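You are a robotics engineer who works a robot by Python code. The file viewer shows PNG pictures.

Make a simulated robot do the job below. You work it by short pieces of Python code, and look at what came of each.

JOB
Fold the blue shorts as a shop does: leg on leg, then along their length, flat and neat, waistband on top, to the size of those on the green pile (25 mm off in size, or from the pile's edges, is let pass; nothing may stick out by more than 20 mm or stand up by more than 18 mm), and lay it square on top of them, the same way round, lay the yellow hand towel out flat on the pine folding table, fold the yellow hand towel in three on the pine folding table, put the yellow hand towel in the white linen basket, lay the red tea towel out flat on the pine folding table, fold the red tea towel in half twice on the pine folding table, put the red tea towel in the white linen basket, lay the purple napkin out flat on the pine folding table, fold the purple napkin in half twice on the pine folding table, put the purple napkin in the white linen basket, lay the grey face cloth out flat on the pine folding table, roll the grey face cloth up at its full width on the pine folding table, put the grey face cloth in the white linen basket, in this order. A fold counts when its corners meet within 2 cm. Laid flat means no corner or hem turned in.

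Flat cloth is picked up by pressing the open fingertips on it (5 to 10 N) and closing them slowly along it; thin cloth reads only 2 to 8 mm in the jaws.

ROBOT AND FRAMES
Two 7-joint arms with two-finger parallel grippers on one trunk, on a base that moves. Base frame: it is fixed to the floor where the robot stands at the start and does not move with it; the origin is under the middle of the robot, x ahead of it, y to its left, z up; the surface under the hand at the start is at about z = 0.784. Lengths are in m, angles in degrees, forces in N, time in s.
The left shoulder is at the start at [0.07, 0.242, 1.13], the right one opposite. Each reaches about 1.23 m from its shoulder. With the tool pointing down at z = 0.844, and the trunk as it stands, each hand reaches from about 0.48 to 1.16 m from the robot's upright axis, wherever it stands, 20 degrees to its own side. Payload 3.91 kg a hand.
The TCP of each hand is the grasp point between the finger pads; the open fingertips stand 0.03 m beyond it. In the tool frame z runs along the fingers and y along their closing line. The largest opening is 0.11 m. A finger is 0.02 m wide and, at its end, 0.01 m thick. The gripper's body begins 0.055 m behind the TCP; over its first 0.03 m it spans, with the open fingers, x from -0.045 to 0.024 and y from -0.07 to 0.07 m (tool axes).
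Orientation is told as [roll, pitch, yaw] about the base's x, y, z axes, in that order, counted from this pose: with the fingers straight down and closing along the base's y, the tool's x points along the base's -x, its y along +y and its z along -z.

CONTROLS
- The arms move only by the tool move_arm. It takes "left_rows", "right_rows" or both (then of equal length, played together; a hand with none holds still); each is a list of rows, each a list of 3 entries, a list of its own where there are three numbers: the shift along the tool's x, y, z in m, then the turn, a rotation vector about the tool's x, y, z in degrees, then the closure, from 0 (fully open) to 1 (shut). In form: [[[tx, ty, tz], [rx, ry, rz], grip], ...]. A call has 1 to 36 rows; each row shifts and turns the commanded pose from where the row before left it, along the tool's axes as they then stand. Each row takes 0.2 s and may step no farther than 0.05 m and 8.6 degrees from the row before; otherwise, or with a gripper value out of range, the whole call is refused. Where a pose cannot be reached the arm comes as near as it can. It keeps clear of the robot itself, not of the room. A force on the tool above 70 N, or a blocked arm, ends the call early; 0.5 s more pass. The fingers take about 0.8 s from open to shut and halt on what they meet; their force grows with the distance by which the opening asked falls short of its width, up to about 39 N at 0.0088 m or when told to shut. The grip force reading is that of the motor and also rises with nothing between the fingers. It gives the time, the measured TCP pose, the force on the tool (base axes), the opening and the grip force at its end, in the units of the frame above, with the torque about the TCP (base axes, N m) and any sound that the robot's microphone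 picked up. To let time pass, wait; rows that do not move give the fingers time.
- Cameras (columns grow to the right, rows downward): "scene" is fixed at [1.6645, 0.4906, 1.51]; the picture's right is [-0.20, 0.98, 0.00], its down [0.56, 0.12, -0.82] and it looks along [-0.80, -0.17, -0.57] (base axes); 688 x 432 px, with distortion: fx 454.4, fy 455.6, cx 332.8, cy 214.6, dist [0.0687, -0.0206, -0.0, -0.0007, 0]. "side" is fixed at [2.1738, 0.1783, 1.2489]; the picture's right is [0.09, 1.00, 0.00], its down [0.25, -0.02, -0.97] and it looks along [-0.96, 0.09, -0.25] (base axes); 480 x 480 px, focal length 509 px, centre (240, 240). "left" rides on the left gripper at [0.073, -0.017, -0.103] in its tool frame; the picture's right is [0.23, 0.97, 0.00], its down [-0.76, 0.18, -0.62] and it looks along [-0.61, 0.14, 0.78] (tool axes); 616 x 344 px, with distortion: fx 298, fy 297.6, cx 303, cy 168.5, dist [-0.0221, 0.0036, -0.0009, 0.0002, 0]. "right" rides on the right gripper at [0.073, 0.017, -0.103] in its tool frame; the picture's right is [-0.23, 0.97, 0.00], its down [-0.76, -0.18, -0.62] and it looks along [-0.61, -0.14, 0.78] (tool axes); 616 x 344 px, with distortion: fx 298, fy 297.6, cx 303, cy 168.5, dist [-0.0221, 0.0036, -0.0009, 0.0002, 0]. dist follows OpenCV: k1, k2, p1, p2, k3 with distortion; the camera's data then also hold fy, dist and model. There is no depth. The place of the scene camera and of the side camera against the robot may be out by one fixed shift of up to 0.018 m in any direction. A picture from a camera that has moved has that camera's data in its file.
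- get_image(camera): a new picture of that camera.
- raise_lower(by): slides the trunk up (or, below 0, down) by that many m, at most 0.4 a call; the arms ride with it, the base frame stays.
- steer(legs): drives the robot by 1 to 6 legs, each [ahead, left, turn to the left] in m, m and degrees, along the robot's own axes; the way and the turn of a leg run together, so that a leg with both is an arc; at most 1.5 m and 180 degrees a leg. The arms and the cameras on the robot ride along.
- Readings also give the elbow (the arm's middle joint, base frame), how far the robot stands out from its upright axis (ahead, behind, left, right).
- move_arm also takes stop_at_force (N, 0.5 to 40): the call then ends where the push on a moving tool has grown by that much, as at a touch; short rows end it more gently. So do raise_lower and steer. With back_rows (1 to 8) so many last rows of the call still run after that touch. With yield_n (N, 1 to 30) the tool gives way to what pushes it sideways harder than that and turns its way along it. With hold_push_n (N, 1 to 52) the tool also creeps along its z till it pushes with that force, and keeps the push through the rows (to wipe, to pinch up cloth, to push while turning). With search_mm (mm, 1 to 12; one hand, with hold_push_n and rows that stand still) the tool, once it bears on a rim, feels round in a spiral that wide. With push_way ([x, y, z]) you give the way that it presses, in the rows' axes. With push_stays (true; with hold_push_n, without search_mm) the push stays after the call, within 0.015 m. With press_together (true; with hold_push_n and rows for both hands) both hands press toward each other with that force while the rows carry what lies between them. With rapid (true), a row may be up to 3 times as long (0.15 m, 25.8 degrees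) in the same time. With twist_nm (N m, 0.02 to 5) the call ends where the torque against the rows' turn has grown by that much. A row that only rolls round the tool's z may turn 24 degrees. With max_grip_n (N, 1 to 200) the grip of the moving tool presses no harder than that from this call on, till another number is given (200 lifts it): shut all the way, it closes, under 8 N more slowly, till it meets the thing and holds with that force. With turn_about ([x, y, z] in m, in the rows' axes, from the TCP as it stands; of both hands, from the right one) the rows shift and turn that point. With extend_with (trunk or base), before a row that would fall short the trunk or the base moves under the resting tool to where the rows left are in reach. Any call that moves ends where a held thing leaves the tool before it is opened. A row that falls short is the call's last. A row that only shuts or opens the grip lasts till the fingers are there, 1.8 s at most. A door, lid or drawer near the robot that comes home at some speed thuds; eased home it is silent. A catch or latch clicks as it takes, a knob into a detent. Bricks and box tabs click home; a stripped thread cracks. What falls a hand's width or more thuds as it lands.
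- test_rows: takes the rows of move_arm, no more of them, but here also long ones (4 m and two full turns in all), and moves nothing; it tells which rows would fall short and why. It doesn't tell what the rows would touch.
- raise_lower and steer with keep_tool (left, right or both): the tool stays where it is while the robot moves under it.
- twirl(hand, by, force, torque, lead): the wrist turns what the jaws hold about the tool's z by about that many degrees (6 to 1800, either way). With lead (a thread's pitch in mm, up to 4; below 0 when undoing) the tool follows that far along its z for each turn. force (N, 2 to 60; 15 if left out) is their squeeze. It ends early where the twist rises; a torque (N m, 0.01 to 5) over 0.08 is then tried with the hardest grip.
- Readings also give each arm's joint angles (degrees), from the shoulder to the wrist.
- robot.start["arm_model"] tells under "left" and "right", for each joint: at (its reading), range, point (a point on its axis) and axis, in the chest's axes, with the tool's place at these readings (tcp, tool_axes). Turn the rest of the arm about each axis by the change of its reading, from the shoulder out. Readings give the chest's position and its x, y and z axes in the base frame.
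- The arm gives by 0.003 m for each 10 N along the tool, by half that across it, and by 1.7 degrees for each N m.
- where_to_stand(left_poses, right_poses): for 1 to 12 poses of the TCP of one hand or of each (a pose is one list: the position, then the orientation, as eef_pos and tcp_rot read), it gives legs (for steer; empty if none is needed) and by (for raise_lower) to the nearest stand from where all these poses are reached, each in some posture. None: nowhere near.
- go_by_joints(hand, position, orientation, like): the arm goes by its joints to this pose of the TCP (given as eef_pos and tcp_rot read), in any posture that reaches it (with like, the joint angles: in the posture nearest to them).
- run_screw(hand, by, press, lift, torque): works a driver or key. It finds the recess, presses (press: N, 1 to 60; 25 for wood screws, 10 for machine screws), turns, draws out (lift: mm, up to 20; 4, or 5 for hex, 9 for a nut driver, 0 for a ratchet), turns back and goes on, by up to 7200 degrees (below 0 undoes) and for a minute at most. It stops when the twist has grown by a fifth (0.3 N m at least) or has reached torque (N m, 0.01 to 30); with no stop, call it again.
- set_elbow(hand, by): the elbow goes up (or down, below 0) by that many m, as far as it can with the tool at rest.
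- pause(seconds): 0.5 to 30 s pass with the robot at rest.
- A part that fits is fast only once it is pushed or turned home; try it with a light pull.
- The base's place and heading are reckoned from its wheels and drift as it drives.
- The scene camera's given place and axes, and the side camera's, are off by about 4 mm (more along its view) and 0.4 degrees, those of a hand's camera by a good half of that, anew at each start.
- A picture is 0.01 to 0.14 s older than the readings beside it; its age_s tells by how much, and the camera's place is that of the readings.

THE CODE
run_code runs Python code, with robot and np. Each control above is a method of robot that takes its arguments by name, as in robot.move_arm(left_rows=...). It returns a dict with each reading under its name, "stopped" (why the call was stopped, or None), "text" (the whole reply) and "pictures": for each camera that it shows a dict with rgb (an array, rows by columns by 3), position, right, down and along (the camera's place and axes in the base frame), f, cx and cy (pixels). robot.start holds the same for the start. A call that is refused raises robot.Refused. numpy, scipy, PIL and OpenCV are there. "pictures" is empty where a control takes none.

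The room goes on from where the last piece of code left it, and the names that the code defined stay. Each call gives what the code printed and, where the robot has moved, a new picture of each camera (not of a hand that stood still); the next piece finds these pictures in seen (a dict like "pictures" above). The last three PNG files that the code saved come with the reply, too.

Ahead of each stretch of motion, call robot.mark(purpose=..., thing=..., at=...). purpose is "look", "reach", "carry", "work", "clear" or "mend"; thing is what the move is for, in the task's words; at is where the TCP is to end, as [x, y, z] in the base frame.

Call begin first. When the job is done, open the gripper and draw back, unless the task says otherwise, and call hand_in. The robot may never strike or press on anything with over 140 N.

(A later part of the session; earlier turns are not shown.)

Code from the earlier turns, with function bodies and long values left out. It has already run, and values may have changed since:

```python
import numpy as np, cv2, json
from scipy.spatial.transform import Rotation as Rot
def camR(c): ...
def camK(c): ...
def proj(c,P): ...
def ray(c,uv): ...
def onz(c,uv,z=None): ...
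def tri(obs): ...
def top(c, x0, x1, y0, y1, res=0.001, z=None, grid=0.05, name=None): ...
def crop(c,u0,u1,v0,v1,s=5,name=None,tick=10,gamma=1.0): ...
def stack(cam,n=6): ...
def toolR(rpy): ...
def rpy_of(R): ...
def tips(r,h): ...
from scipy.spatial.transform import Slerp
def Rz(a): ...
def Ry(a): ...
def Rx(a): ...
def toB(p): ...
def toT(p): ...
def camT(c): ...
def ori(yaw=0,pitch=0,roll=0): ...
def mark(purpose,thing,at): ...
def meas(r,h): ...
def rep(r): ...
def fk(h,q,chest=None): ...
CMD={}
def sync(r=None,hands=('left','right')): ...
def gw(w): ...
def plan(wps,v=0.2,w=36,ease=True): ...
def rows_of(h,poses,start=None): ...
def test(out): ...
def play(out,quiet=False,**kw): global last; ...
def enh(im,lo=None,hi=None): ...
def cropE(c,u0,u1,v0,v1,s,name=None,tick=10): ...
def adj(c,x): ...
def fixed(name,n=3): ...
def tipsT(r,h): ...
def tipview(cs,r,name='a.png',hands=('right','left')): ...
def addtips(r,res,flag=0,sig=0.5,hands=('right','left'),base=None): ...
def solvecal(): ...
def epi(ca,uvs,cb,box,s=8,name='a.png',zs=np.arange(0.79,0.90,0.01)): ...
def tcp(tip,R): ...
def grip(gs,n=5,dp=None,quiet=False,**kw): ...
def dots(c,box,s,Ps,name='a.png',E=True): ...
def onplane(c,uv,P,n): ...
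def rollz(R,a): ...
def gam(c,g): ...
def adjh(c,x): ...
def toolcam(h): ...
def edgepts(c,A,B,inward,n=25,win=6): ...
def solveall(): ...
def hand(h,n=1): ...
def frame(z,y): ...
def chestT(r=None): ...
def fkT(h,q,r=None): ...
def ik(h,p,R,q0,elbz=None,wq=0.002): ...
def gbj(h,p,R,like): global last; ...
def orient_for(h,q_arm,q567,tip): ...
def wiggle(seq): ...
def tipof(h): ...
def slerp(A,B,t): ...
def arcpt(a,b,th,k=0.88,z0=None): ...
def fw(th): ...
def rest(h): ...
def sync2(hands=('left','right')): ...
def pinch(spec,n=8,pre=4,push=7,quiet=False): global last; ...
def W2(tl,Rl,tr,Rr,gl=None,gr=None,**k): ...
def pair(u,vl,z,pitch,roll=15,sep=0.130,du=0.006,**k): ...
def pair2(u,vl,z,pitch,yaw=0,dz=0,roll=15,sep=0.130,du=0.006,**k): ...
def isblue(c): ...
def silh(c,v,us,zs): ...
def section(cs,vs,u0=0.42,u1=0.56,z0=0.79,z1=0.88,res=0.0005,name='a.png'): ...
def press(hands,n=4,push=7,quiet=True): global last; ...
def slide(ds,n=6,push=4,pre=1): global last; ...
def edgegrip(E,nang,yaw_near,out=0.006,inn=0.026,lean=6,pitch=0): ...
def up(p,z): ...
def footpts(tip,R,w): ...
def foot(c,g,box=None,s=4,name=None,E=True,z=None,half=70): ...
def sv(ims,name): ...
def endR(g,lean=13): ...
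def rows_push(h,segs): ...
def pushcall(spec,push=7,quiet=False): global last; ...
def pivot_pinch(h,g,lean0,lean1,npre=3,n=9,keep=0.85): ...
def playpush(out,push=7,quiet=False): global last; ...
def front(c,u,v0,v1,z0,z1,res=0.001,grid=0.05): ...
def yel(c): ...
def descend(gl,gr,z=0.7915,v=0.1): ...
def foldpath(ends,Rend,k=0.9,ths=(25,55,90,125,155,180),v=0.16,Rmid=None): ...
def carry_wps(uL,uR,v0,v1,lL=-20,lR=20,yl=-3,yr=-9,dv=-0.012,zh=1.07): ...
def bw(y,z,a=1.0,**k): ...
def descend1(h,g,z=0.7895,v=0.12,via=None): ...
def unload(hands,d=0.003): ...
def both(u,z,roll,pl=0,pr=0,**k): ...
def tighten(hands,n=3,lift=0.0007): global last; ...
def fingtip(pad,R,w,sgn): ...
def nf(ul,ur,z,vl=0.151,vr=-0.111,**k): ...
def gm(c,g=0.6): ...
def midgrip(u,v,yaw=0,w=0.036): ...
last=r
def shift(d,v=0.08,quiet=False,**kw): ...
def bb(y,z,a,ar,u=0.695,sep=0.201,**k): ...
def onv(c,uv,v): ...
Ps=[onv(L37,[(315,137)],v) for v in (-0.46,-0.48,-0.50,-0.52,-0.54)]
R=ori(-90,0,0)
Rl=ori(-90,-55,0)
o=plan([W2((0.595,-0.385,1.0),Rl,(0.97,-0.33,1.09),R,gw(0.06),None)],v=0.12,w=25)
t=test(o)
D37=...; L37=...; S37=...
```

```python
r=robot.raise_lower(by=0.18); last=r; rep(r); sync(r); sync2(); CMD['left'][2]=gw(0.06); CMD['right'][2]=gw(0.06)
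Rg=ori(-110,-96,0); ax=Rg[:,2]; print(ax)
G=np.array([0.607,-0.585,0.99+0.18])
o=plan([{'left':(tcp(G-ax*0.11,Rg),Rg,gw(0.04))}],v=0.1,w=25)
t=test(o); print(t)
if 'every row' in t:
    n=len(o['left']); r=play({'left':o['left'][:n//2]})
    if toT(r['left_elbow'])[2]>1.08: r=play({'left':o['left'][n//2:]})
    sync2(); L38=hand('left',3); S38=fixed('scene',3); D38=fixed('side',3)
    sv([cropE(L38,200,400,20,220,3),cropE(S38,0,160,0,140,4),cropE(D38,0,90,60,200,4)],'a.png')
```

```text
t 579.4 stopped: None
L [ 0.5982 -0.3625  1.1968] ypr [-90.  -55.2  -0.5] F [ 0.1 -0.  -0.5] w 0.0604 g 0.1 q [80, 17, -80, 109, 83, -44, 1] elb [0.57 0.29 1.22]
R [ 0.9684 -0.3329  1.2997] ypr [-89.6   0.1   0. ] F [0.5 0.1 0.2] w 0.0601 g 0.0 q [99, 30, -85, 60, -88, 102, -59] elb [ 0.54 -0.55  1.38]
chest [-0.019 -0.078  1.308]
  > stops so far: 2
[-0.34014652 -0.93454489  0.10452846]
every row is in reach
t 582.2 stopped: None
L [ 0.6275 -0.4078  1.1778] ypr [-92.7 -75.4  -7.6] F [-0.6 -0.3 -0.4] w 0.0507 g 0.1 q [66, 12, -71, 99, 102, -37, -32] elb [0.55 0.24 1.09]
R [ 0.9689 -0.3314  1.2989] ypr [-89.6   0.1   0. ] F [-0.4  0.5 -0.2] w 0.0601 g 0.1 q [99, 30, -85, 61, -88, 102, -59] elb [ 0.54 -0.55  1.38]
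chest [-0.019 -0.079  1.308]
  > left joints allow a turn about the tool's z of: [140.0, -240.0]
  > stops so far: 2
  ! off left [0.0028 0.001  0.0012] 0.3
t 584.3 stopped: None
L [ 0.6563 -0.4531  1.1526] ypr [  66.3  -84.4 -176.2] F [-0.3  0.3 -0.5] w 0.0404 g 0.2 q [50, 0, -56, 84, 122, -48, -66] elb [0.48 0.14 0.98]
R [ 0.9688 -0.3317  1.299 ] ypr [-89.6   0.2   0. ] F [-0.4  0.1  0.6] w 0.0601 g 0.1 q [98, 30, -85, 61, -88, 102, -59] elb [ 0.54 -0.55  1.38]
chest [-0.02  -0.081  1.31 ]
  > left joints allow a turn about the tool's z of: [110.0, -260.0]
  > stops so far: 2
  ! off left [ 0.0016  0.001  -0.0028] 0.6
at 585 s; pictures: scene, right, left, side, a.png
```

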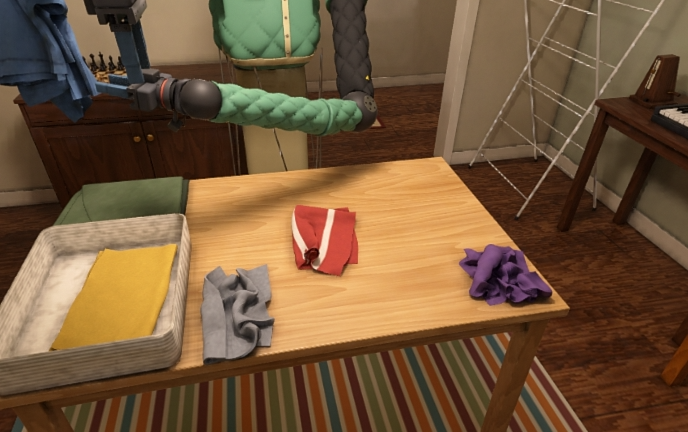

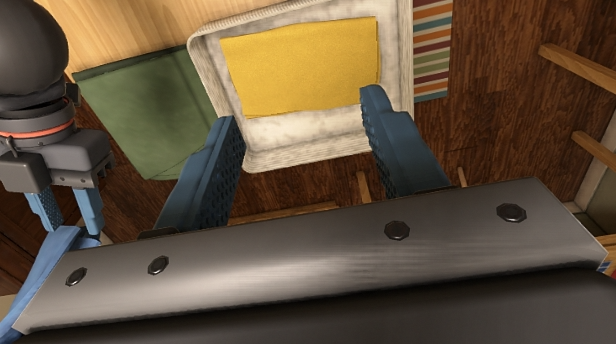

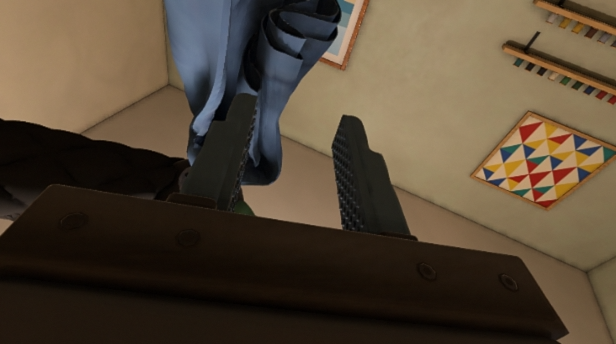

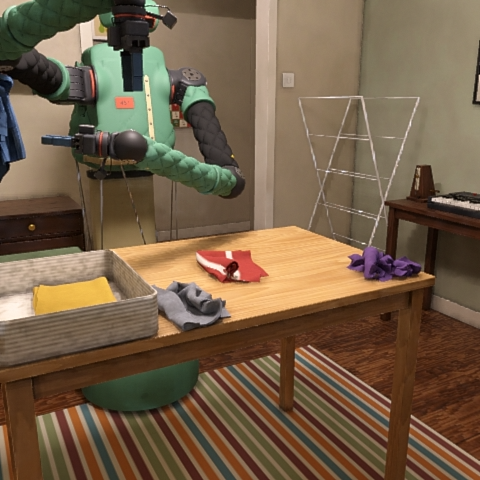

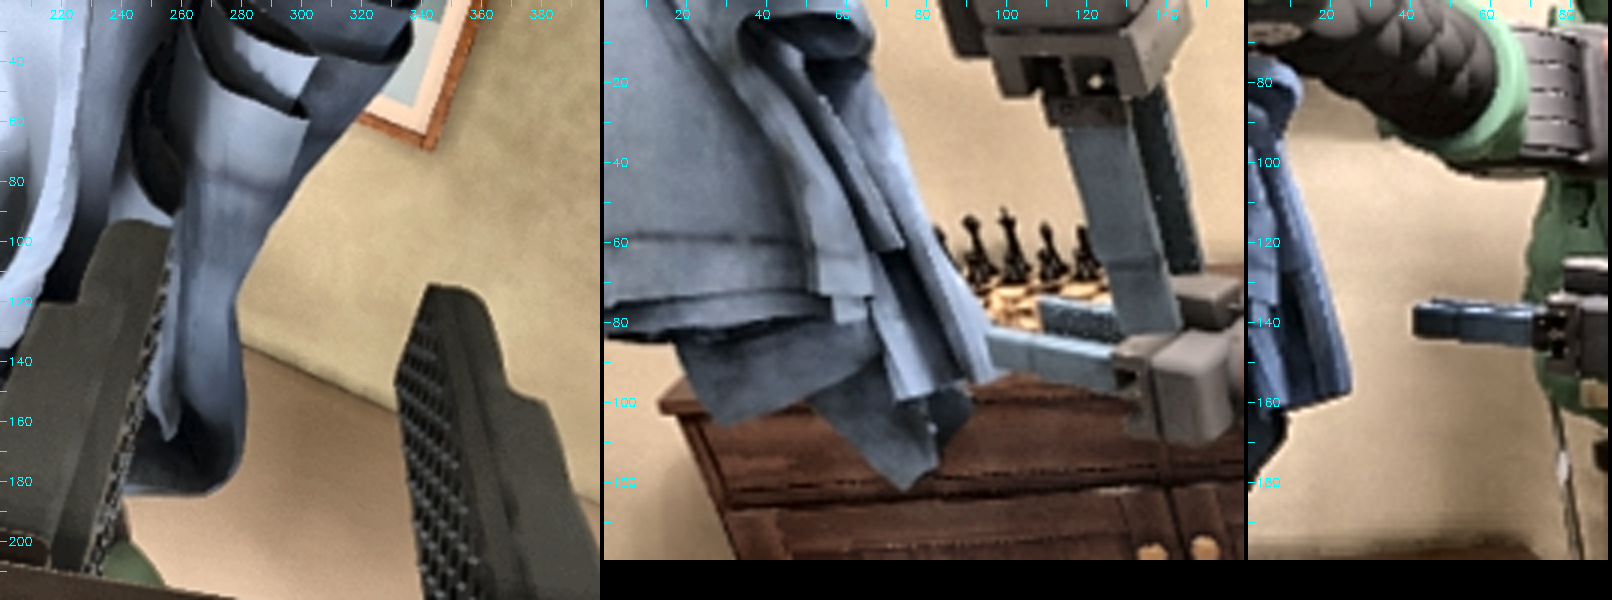

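```python
A1=tri([(S38,(65,73)),(L38,(301,58))]); A2=tri([(S38,(64,79)),(L38,(305,39))]); A3=tri([(S38,(73,61)),(L38,(256,96))]); print(A1,A2,A3,sep='\n')
A4=tri([(S38,(53,72)),(L38,(263,36))]); print(A4)
def fingers(c,tip,R,w,box,s):
    im=cropE(c,*box,s)
    for sg in (1,-1):
        P=np.array([tip+R[:,1]*sg*w/2+R[:,0]*a-R[:,2]*b for a,b in((-.01,0),(.01,0),(.01,.04),(-.01,.04))])
        q=((proj(c,P)-[box[0],box[2]]+.5)*s).astype(np.int32); cv2.polylines(im,[q],True,(0,255,0) if sg>0 else (255,0,0),1,cv2.LINE_AA)
    return im
G=np.array([0.603,-0.592,1.172])
sv([fingers(L38,G,Rg,0.045,(200,400,0,200),3),fingers(S38,G,Rg,0.045,(10,130,20,130),5)],'a.png')
```

```text
(array([ 0.61457894, -0.56196394,  1.16603937]), [[-0.7, 1.9], [-4.2, 4.4]])
(array([ 0.61298528, -0.56795752,  1.15345745]), [[-0.4, 1.5], [-3.3, 3.6]])
(array([ 0.59707636, -0.54034708,  1.19108788]), [[0.4, -0.5], [1.4, -1.3]])
(array([ 0.57476746, -0.59369886,  1.16568327]), [[1.0, -2.1], [4.5, -4.6]])
at 585 s; pictures: a.png
```

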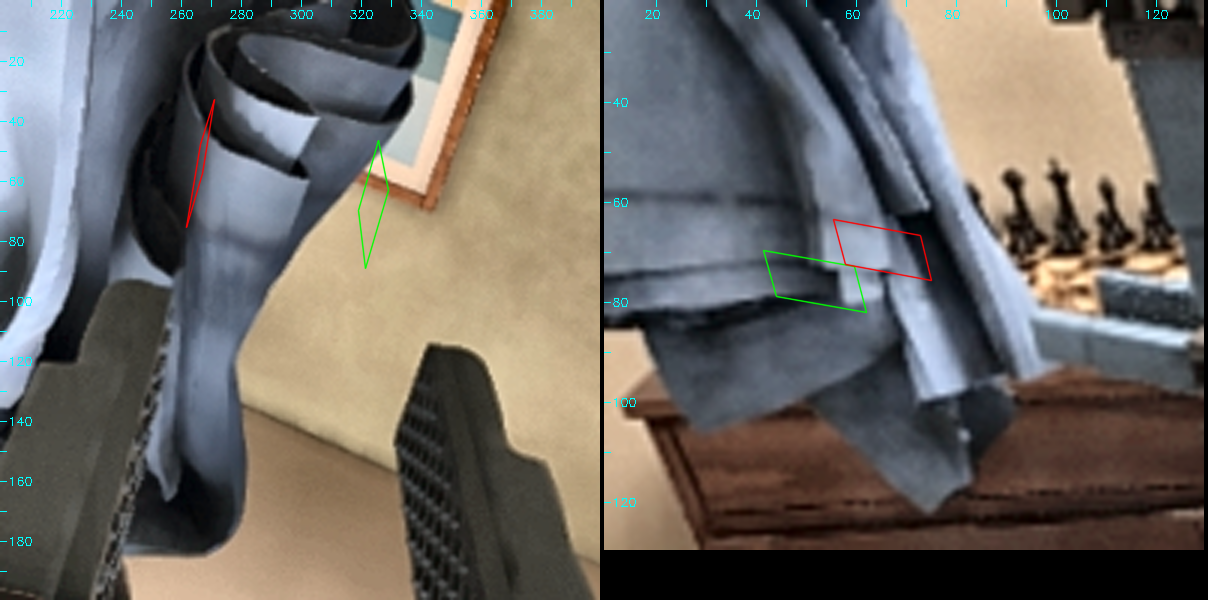

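```python
Rg=ori(-128,-95,0); ax=Rg[:,2]; G=np.array([0.594,-0.581,1.174])
o=plan([{'left':(tcp(G-ax*0.06,Rg),Rg,gw(0.038))}],v=0.08,w=25); o2=plan([{'left':(tcp(G-ax*0.06,Rg),Rg,gw(0.038))},{'left':(tcp(G,Rg),Rg,None)}])
t=test(o2); print(t)
if 'every row' in t:
    mark('mend','blue shorts',G-ax*0.03)
    r=play(o)
    if toT(r['left_elbow'])[2]>0.95: r=play(plan([{'left':(tcp(G,Rg),Rg,None)}],v=0.05))
    sync2(['left']); L38=hand('left',3); S38=fixed('scene',3); D38=fixed('side',3)
    sv([cropE(L38,200,400,20,220,3),cropE(S38,0,160,0,140,4),cropE(D38,0,90,60,200,4)],'a.png')
```

```text
every row is in reach
t 586.0 stopped: None
L [ 0.6506 -0.51    1.1667] ypr [  51.7  -85.1 -179.8] F [ 0.5 -0.7  0.3] w 0.0379 g 0.1 q [55, -10, -56, 68, 130, -68, -74] elb [0.5  0.05 1.03]
R [ 0.9687 -0.3313  1.2991] ypr [-89.6   0.1   0. ] F [-0.1 -0.3 -0.7] w 0.0601 g 0.1 q [99, 30, -85, 61, -88, 102, -59] elb [ 0.54 -0.56  1.38]
chest [-0.02  -0.081  1.31 ]
  > left joints allow a turn about the tool's z of: [100.0, -260.0]
  > stops so far: 2
t 588.2 stopped: None
L [ 0.6145 -0.5572  1.1709] ypr [  52.1  -85.  -180. ] F [ 0.1 -1.2 -1.2] w 0.0379 g 0.2 q [55, -13, -58, 68, 128, -65, -73] elb [0.49 0.01 1.03]
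R [ 0.9688 -0.3315  1.299 ] ypr [-89.6   0.1   0. ] F [0.8 0.1 0. ] w 0.0601 g 0.0 q [99, 30, -85, 61, -88, 102, -59] elb [ 0.54 -0.55  1.39]
chest [-0.02  -0.081  1.31 ]
  > left joints allow a turn about the tool's z of: [100.0, -260.0]
  > stops so far: 2
at 589 s; pictures: scene, left, side, a.png
```

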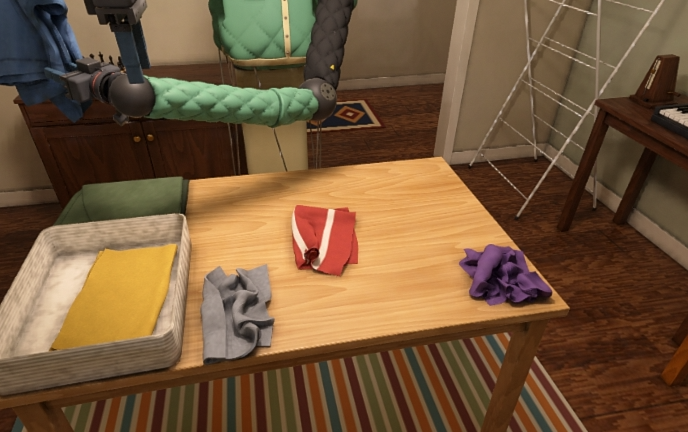

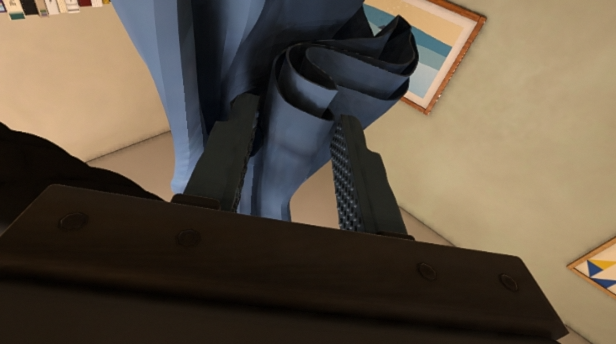

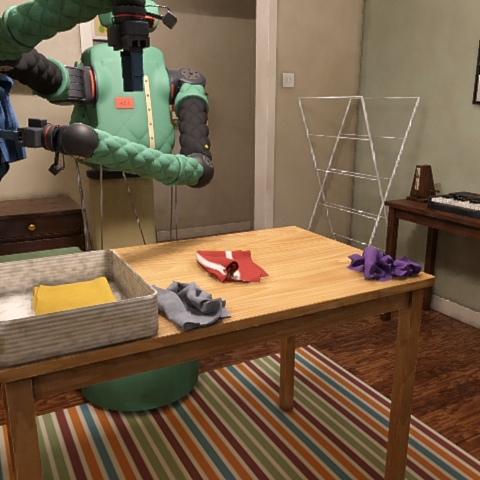

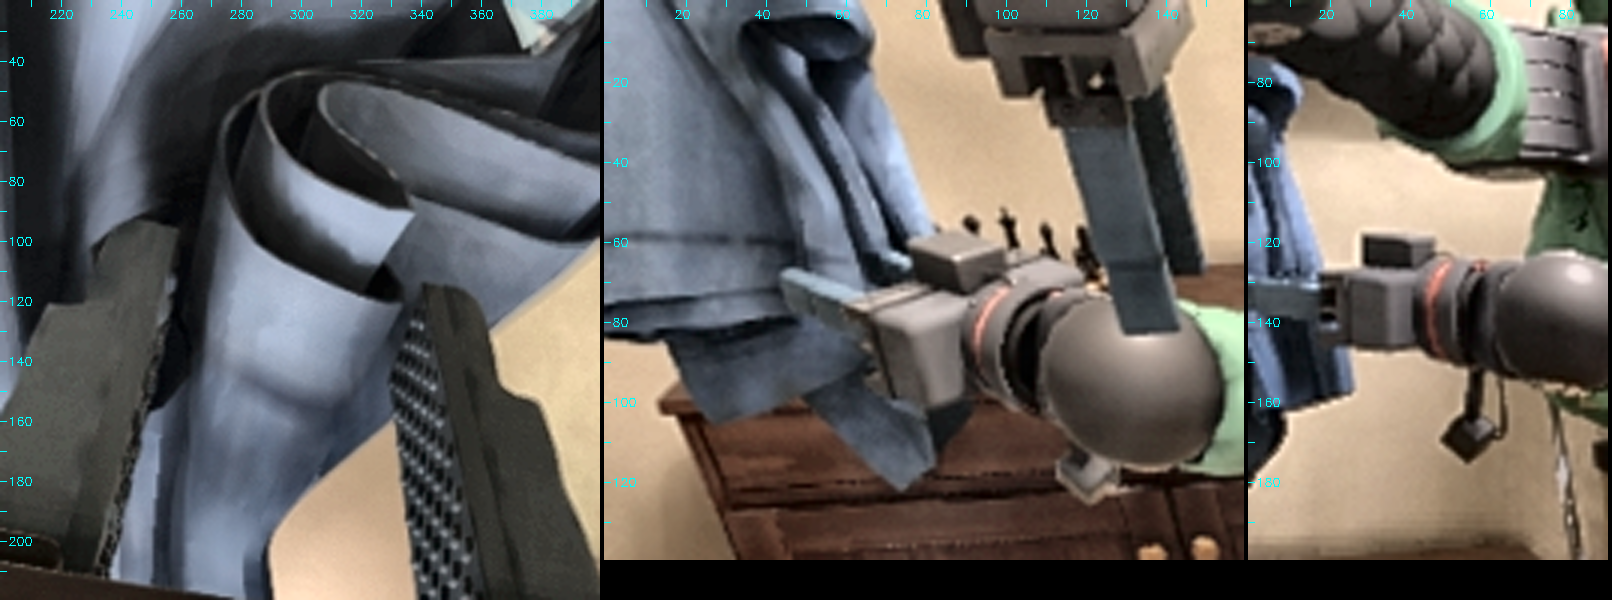

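```python
t0=tipof('left'); P=onz(L38,[(333,119),(285,100),(272,72)],1.166); P2=onz(L38,[(336,90),(300,76)],1.154)
print([( (p-t0)@Rg).round(3).tolist() for p in list(P)+list(P2)])
G2=t0+Rg[:,2]*0.012+np.array([0,0,0.002])
r=play(plan([{'left':(tcp(G2,Rg),Rg,None),'n':2},{'left':(tcp(G2,Rg),Rg,1.0),'n':4},{'left':(tcp(G2,Rg),Rg,1.0),'n':2}],ease=False))
L38=hand('left',3); S38=fixed('scene',3)
sv([cropE(L38,200,400,20,220,3),cropE(S38,0,160,0,140,4)],'a.png')
```

```text
[[0.009, 0.016, -0.007], [0.01, -0.008, 0.0], [0.012, -0.017, 0.026], [0.022, 0.014, -0.003], [0.022, -0.003, 0.003]]
t 592.5 stopped: None
L [ 0.607  -0.5674  1.1739] ypr [ 53.4 -85.2 178.1] F [ 0.2 -0.1  0.4] w 0.0062 g 28.7 q [56, -14, -58, 68, 129, -64, -73] elb [0.49 0.01 1.03]
R [ 0.9687 -0.3316  1.299 ] ypr [-89.6   0.1   0. ] F [-0.3 -0.7  0.2] w 0.0601 g 0.0 q [99, 30, -85, 60, -88, 102, -59] elb [ 0.54 -0.55  1.38]
chest [-0.02  -0.082  1.31 ]
  > left joints allow a turn about the tool's z of: [90.0, -260.0]
  > stops so far: 2
  ! off left [ 0.0015 -0.0002 -0.0025] 0.6
at 593 s; pictures: scene, left, side, a.png
```

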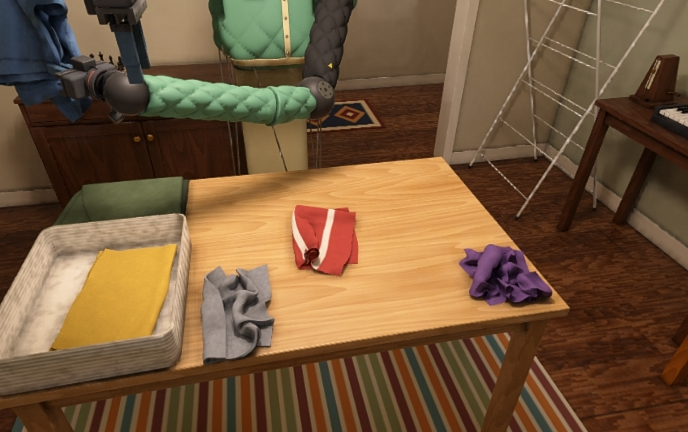

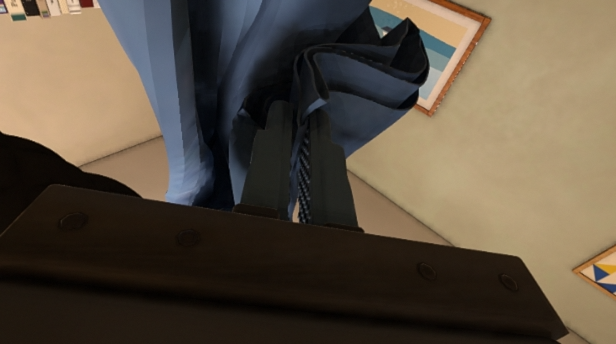

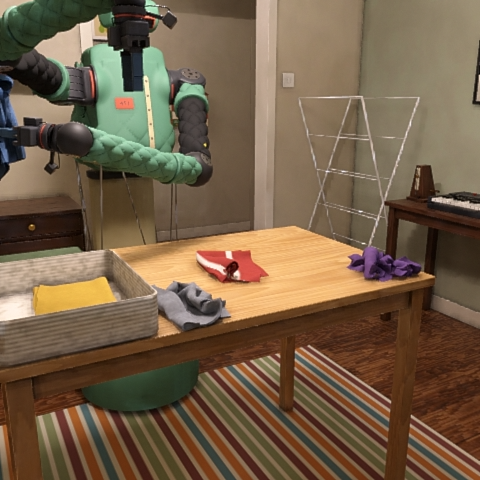

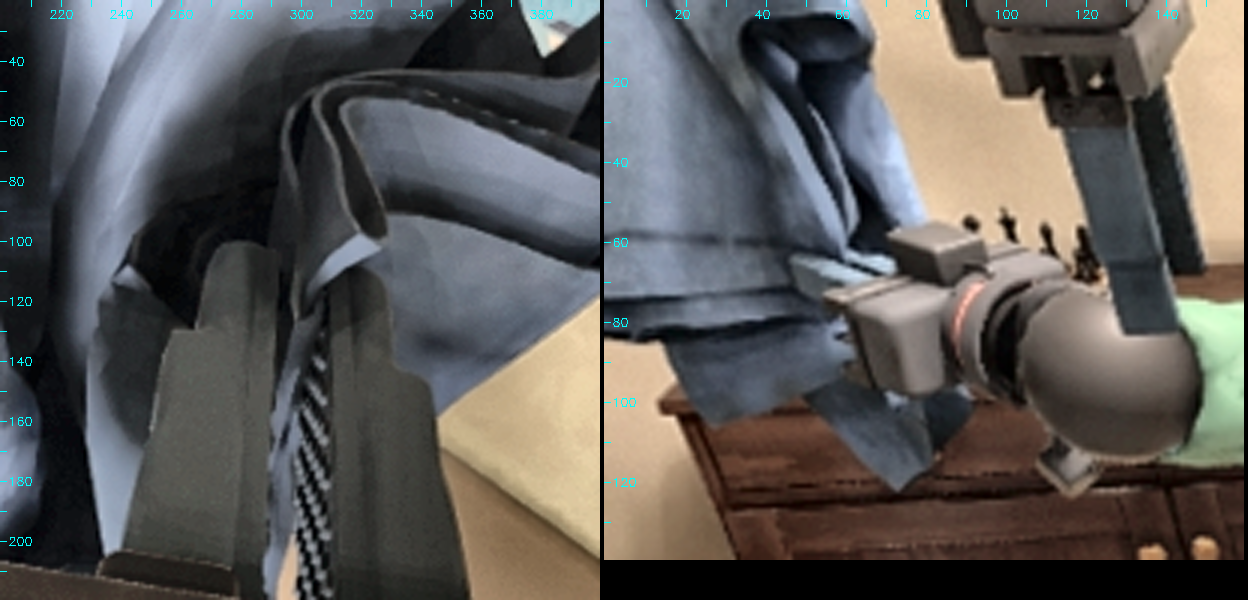

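```python
R1=ori(-112,-80,0)
mark('mend','blue shorts',(0.68,-0.42,1.16))
o=plan([{'left':(tcp((0.655,-0.47,1.165),R1),R1,1.0)}],v=0.06,w=20)
r=play(o,stop_at_force=12); sync2(['left'])
```

```text
t 596.5 stopped: stopped in row 7 (left hand): the force on the tool changed by as much as was asked; the commanded pose now lies on the row's line, as far along as the tool got
L [ 0.6296 -0.5158  1.177 ] ypr [-107.4  -88.9  -14. ] F [-2.3 -3.7  5.7] w 0.0062 g 29.0 q [57, -6, -59, 76, 123, -59, -66] elb [0.51 0.07 1.03]
R [ 0.9687 -0.3313  1.2989] ypr [-89.6   0.2   0. ] F [-0.3  0.   0.4] w 0.0601 g 0.0 q [99, 30, -85, 61, -88, 102, -59] elb [ 0.54 -0.55  1.38]
chest [-0.02  -0.082  1.31 ]
  > left joints allow a turn about the tool's z of: [110.0, -260.0]
  > the right forearm leant on something, up to 17 N
  > stops so far: 2
  > stopped in row 7 (left hand): the force on the tool changed by as much as was asked; the commanded pose now lies on the row's line, as far along as the tool got
at 597 s; pictures: scene, left, side
```

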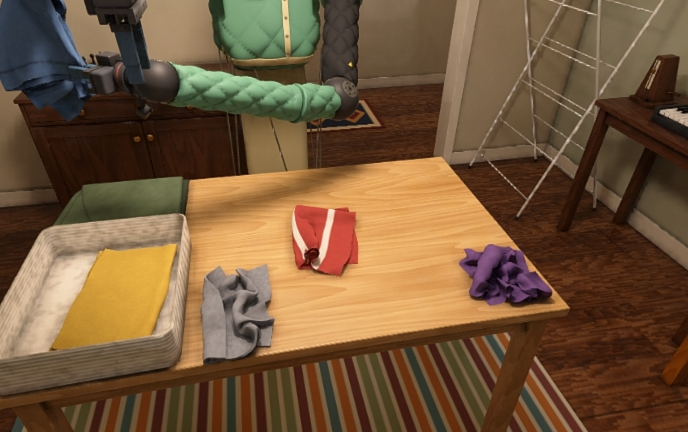

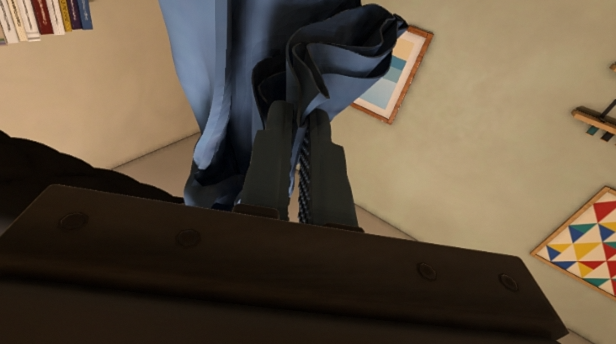

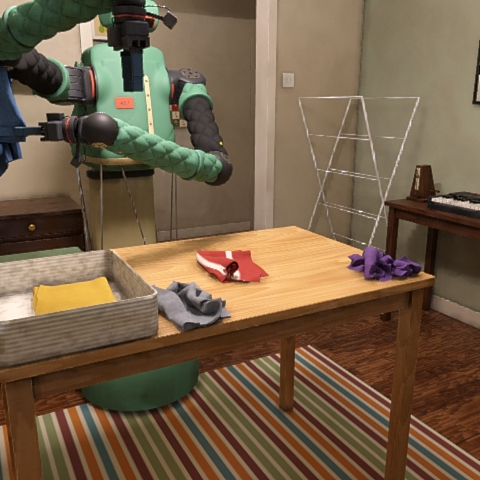

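```python
sync2()
sc=fixed('scene',3); sd=fixed('side',3); hl=hand('left',1); hr=hand('right',1)
sv([crop(sc,0,688,0,432,2,tick=20)],'a.png')
sv([crop(sd,0,480,0,480,2,tick=20)],'b.png')
sv([hl['rgb'],hr['rgb']],'c.png')
rep(last)
print(CMD)
```

```text
t 596.5 stopped: stopped in row 7 (left hand): the force on the tool changed by as much as was asked; the commanded pose now lies on the row's line, as far along as the tool got
L [ 0.6296 -0.5158  1.177 ] ypr [-107.4  -88.9  -14. ] F [-2.3 -3.7  5.7] w 0.0062 g 29.0 q [57, -6, -59, 76, 123, -59, -66] elb [0.51 0.07 1.03]
R [ 0.9687 -0.3313  1.2989] ypr [-89.6   0.2   0. ] F [-0.3  0.   0.4] w 0.0601 g 0.0 q [99, 30, -85, 61, -88, 102, -59] elb [ 0.54 -0.55  1.38]
chest [-0.02  -0.082  1.31 ]
  > left joints allow a turn about the tool's z of: [110.0, -260.0]
  > the right forearm leant on something, up to 17 N
  > stops so far: 2
  > stopped in row 7 (left hand): the force on the tool changed by as much as was asked; the commanded pose now lies on the row's line, as far along as the tool got
{'left': [array([ 0.62866531, -0.51597829,  1.17842084]), array([[ 0.00636977,  0.85178738, -0.52384891],
       [ 0.01569949, -0.52388016, -0.85164729],
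       [-0.99985647, -0.00279936, -0.01670962]]), 1.0], 'right': [array([ 0.9700381 , -0.33201343,  1.30012022]), array([[-5.07319393e-03,  9.99987130e-01,  5.94642103e-05],
       [ 9.99986550e-01,  5.07312683e-03,  1.07885290e-03],
       [ 1.07853735e-03,  6.49366404e-05, -9.99999416e-01]]), 0.4545454545454546]}
at 598 s; pictures: a.png, b.png, c.png
```

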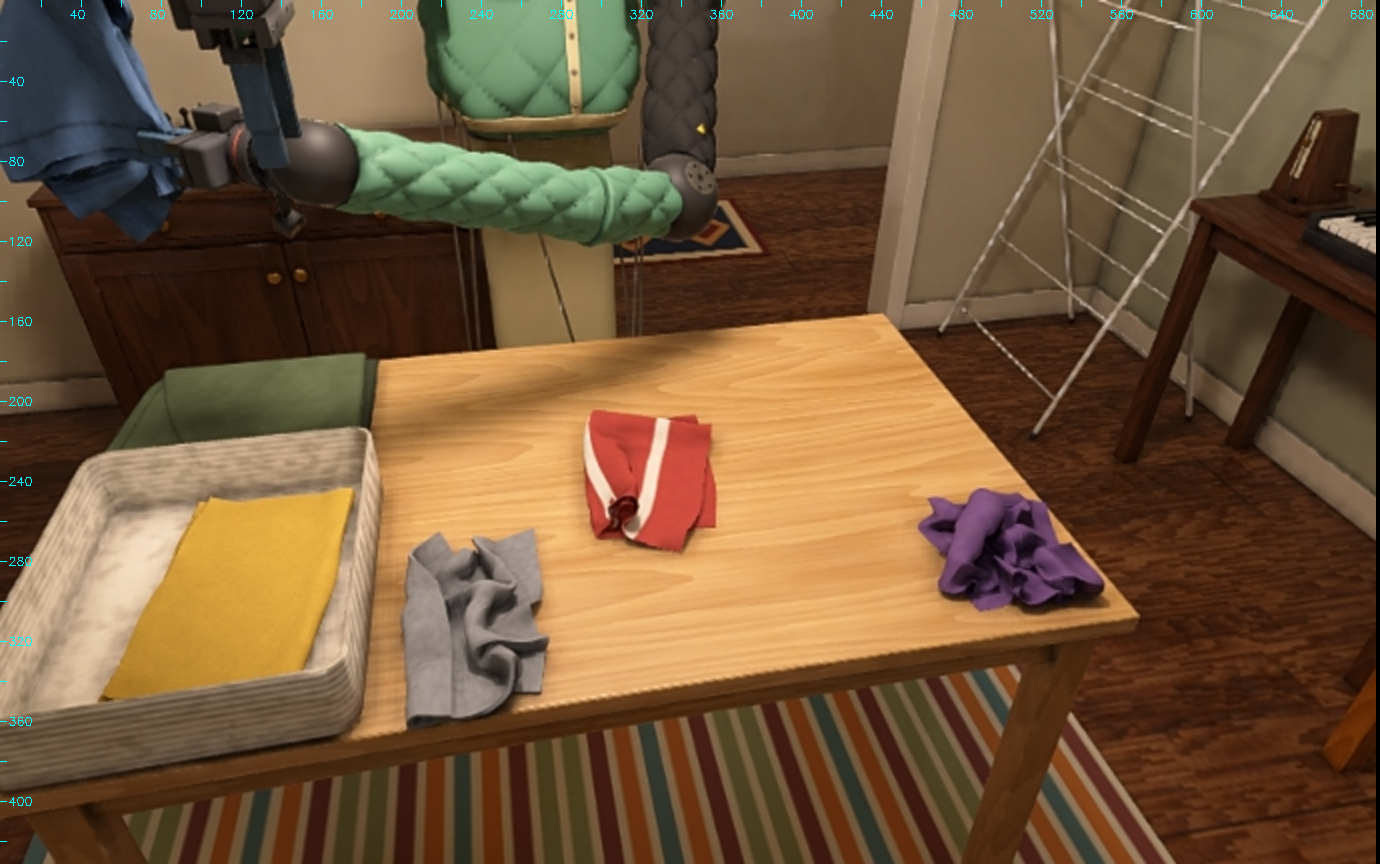

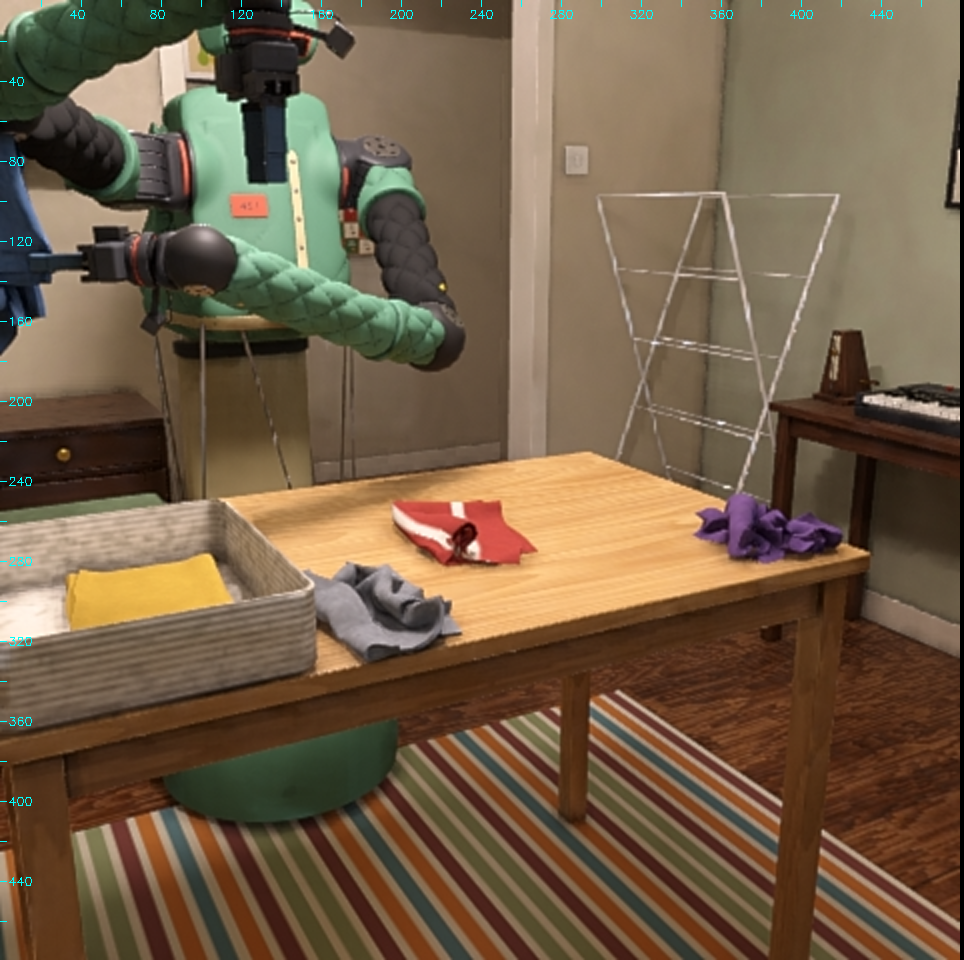

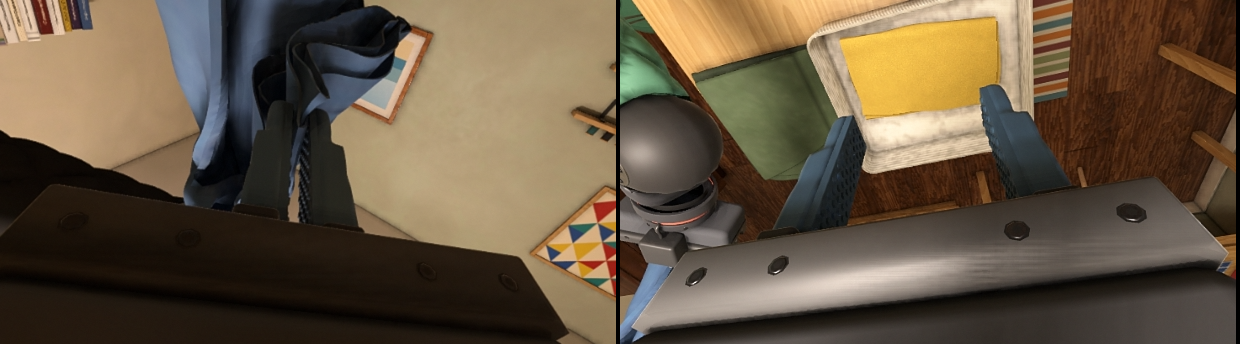

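```python
sd=fixed('side',6); hl=hand('left',4)
sv([crop(sd,0,110,0,190,6,gamma=0.6)],'a.png')
sv([crop(hl,100,450,0,260,4,gamma=0.5,tick=20)],'b.png')
print(robot.start['arm_model']['right'])
print(last['right_joint angles'])
```

```text
{'at': [76.28, 36.28, -59.98, 118.2, -89.43, 114.3, -100.81], 'range': [[-66.0, 170.0], [-23.0, 147.0], [-147.0, 147.0], [2.0, 144.0], [-164.0, 164.0], [-115.0, 115.0], [-172.0, 172.0]], 'point': [[0.0769, -0.1585, -0.0022], [0.0769, -0.2451, -0.0024], [0.2038, -0.3411, -0.0344], [0.5228, -0.539, -0.0957], [0.5873, -0.4034, -0.0298], [0.6469, -0.1, 0.1102], [0.6463, -0.0998, 0.0552]], 'axis': [[0.0, -1.0, -0.0023], [-0.2431, 0.0023, -0.97], [0.7819, -0.5913, -0.1974], [-0.0767, -0.4055, 0.9109], [0.1757, 0.8938, 0.4127], [-0.9822, 0.1876, 0.0117], [-0.0113, 0.0035, -0.9999]], 'slides': [False, False, False, False, False, False, False], 'tcp': [0.6448, -0.0993, -0.0798], 'tool_axes': [[-0.9999, 0.0001, 0.0113], [0.0001, 1.0, 0.0035], [-0.0113, 0.0035, -0.9999]]}
[98.6, 29.6, -85.1, 60.6, -87.8, 101.7, -58.7]
at 598 s; pictures: a.png, b.png
```

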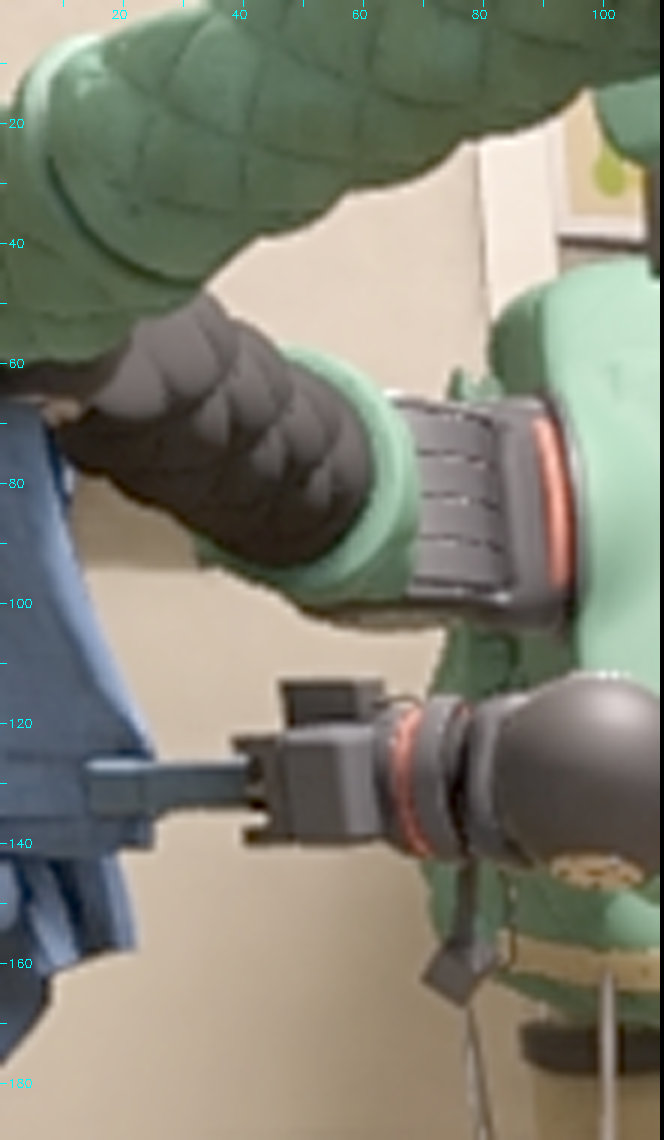

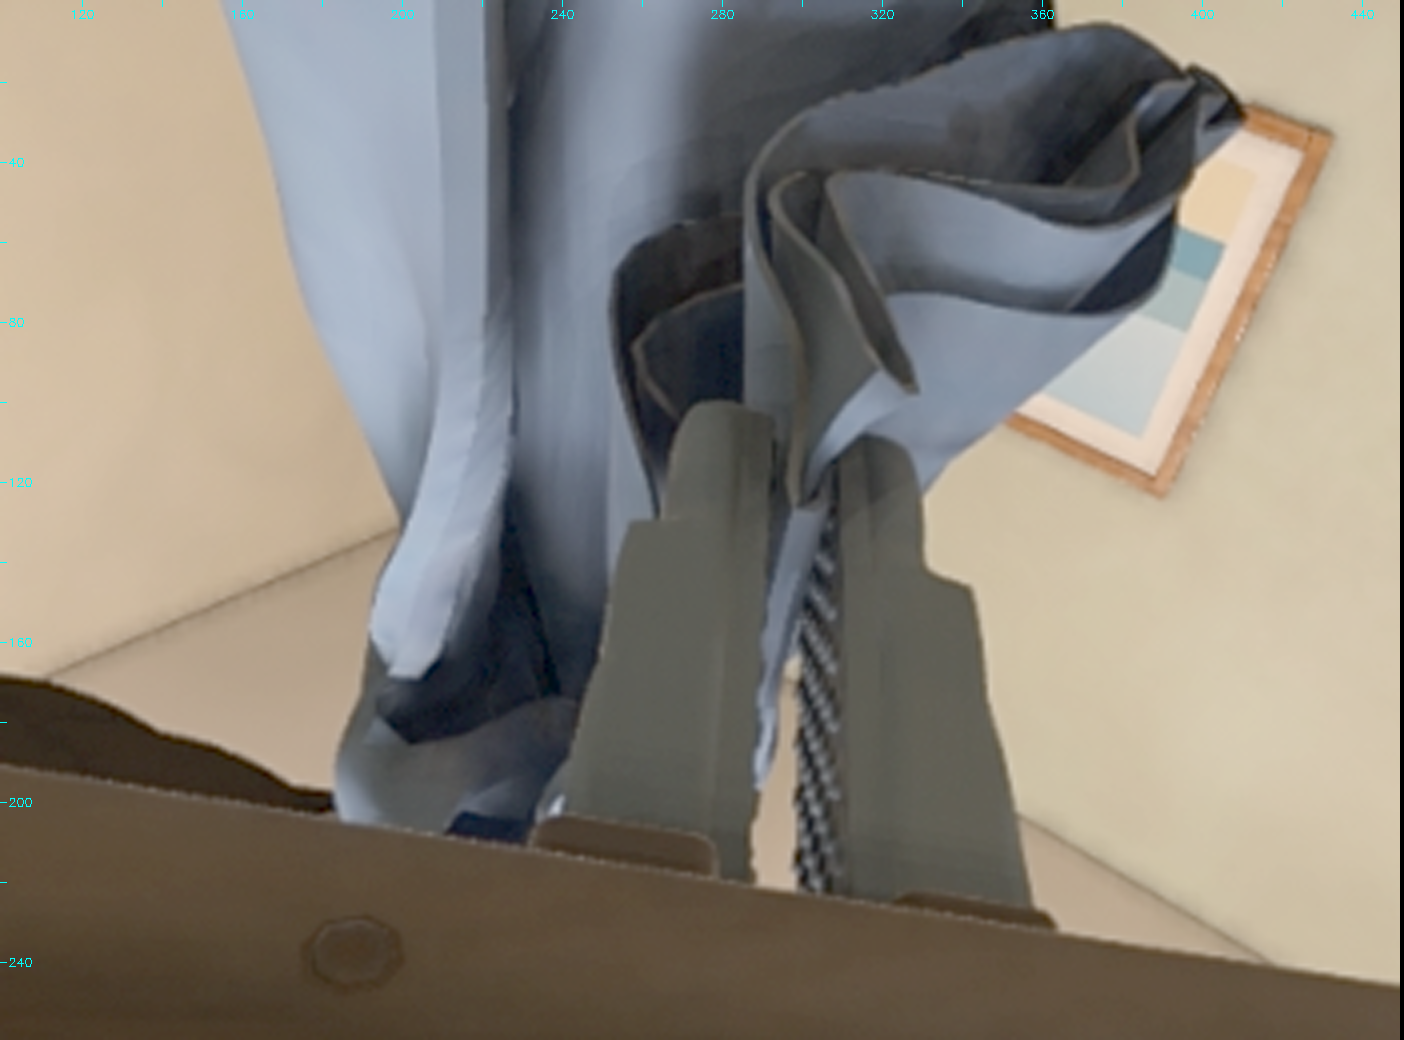

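```python
HK=np.array([0.55,-0.59,1.31])
p0=CMD['left'][0]; d0=p0-HK; r0=np.linalg.norm(d0); print(r0)
d1=np.array([0.2,0.96,-0.22]); d1/=np.linalg.norm(d1)
dm=d0/r0+d1; dm/=np.linalg.norm(dm)
for pit in (-88,-75,-60):
    R1=ori(-102,pit,0)
    o=plan([{'left':(HK+dm*(r0-0.006),Slerp([0,1],Rot.from_matrix([CMD['left'][1],R1]))(0.5).as_matrix(),1.0)},{'left':(HK+d1*(r0-0.006),R1,1.0)},{'left':(HK+d1*(r0+0.15),R1,1.0)}],v=0.1)
    print(pit,test(o))
```

```text
0.1702366563876094
-88 every row is in reach
-75 every row is in reach
-60 every row is in reach
at 598 s; pictures: scene, side
```

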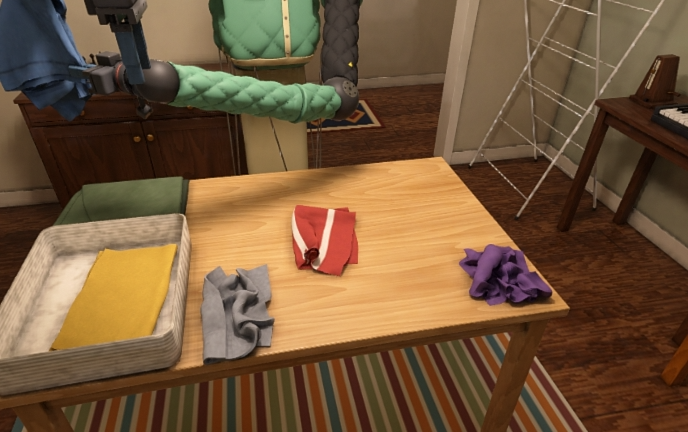

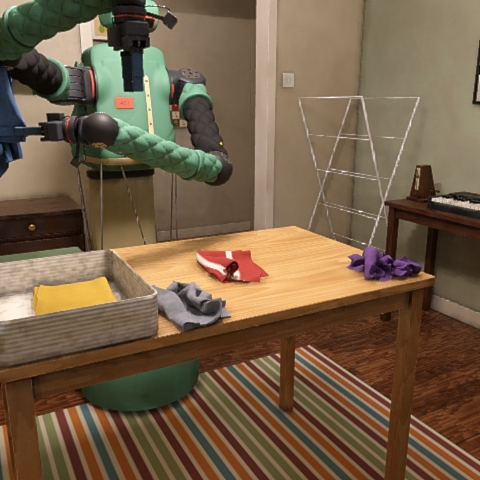

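```python
R1=ori(-102,-80,0); P1=HK+d1*(r0-0.008)
o=plan([{'left':(HK+dm*(r0-0.008),Slerp([0,1],Rot.from_matrix([CMD['left'][1],R1]))(0.5).as_matrix(),1.0)},{'left':(P1,R1,1.0)}],v=0.1)
mark('mend','blue shorts',P1)
r=play(o,stop_at_force=18)
sd=fixed('side',4); hl=hand('left',3)
sv([crop(sd,0,130,0,200,5,gamma=0.6)],'a.png')
sv([crop(hl,0,616,0,344,2,gamma=0.55,tick=20)],'b.png')
```

```text
t 604.2 stopped: None
L [ 0.5832 -0.4354  1.2703] ypr [-101.6  -79.8   -0.2] F [-0.5 -4.7  0.6] w 0.0062 g 28.6 q [70, 9, -70, 103, 101, -34, -26] elb [0.56 0.22 1.14]
R [ 0.9686 -0.3311  1.2989] ypr [-89.6   0.1   0. ] F [ 0.9 -1.1 -0.3] w 0.0601 g 0.1 q [99, 30, -85, 61, -88, 102, -59] elb [ 0.54 -0.55  1.39]
chest [-0.02  -0.08   1.308]
  > left joints allow a turn about the tool's z of: [140.0, -240.0]
  > the right forearm leant on something, up to 10 N
  > stops so far: 2
  ! off left [ 0.0009 -0.0004 -0.0042] 0.3
at 605 s; pictures: scene, left, side, a.png, b.png
```

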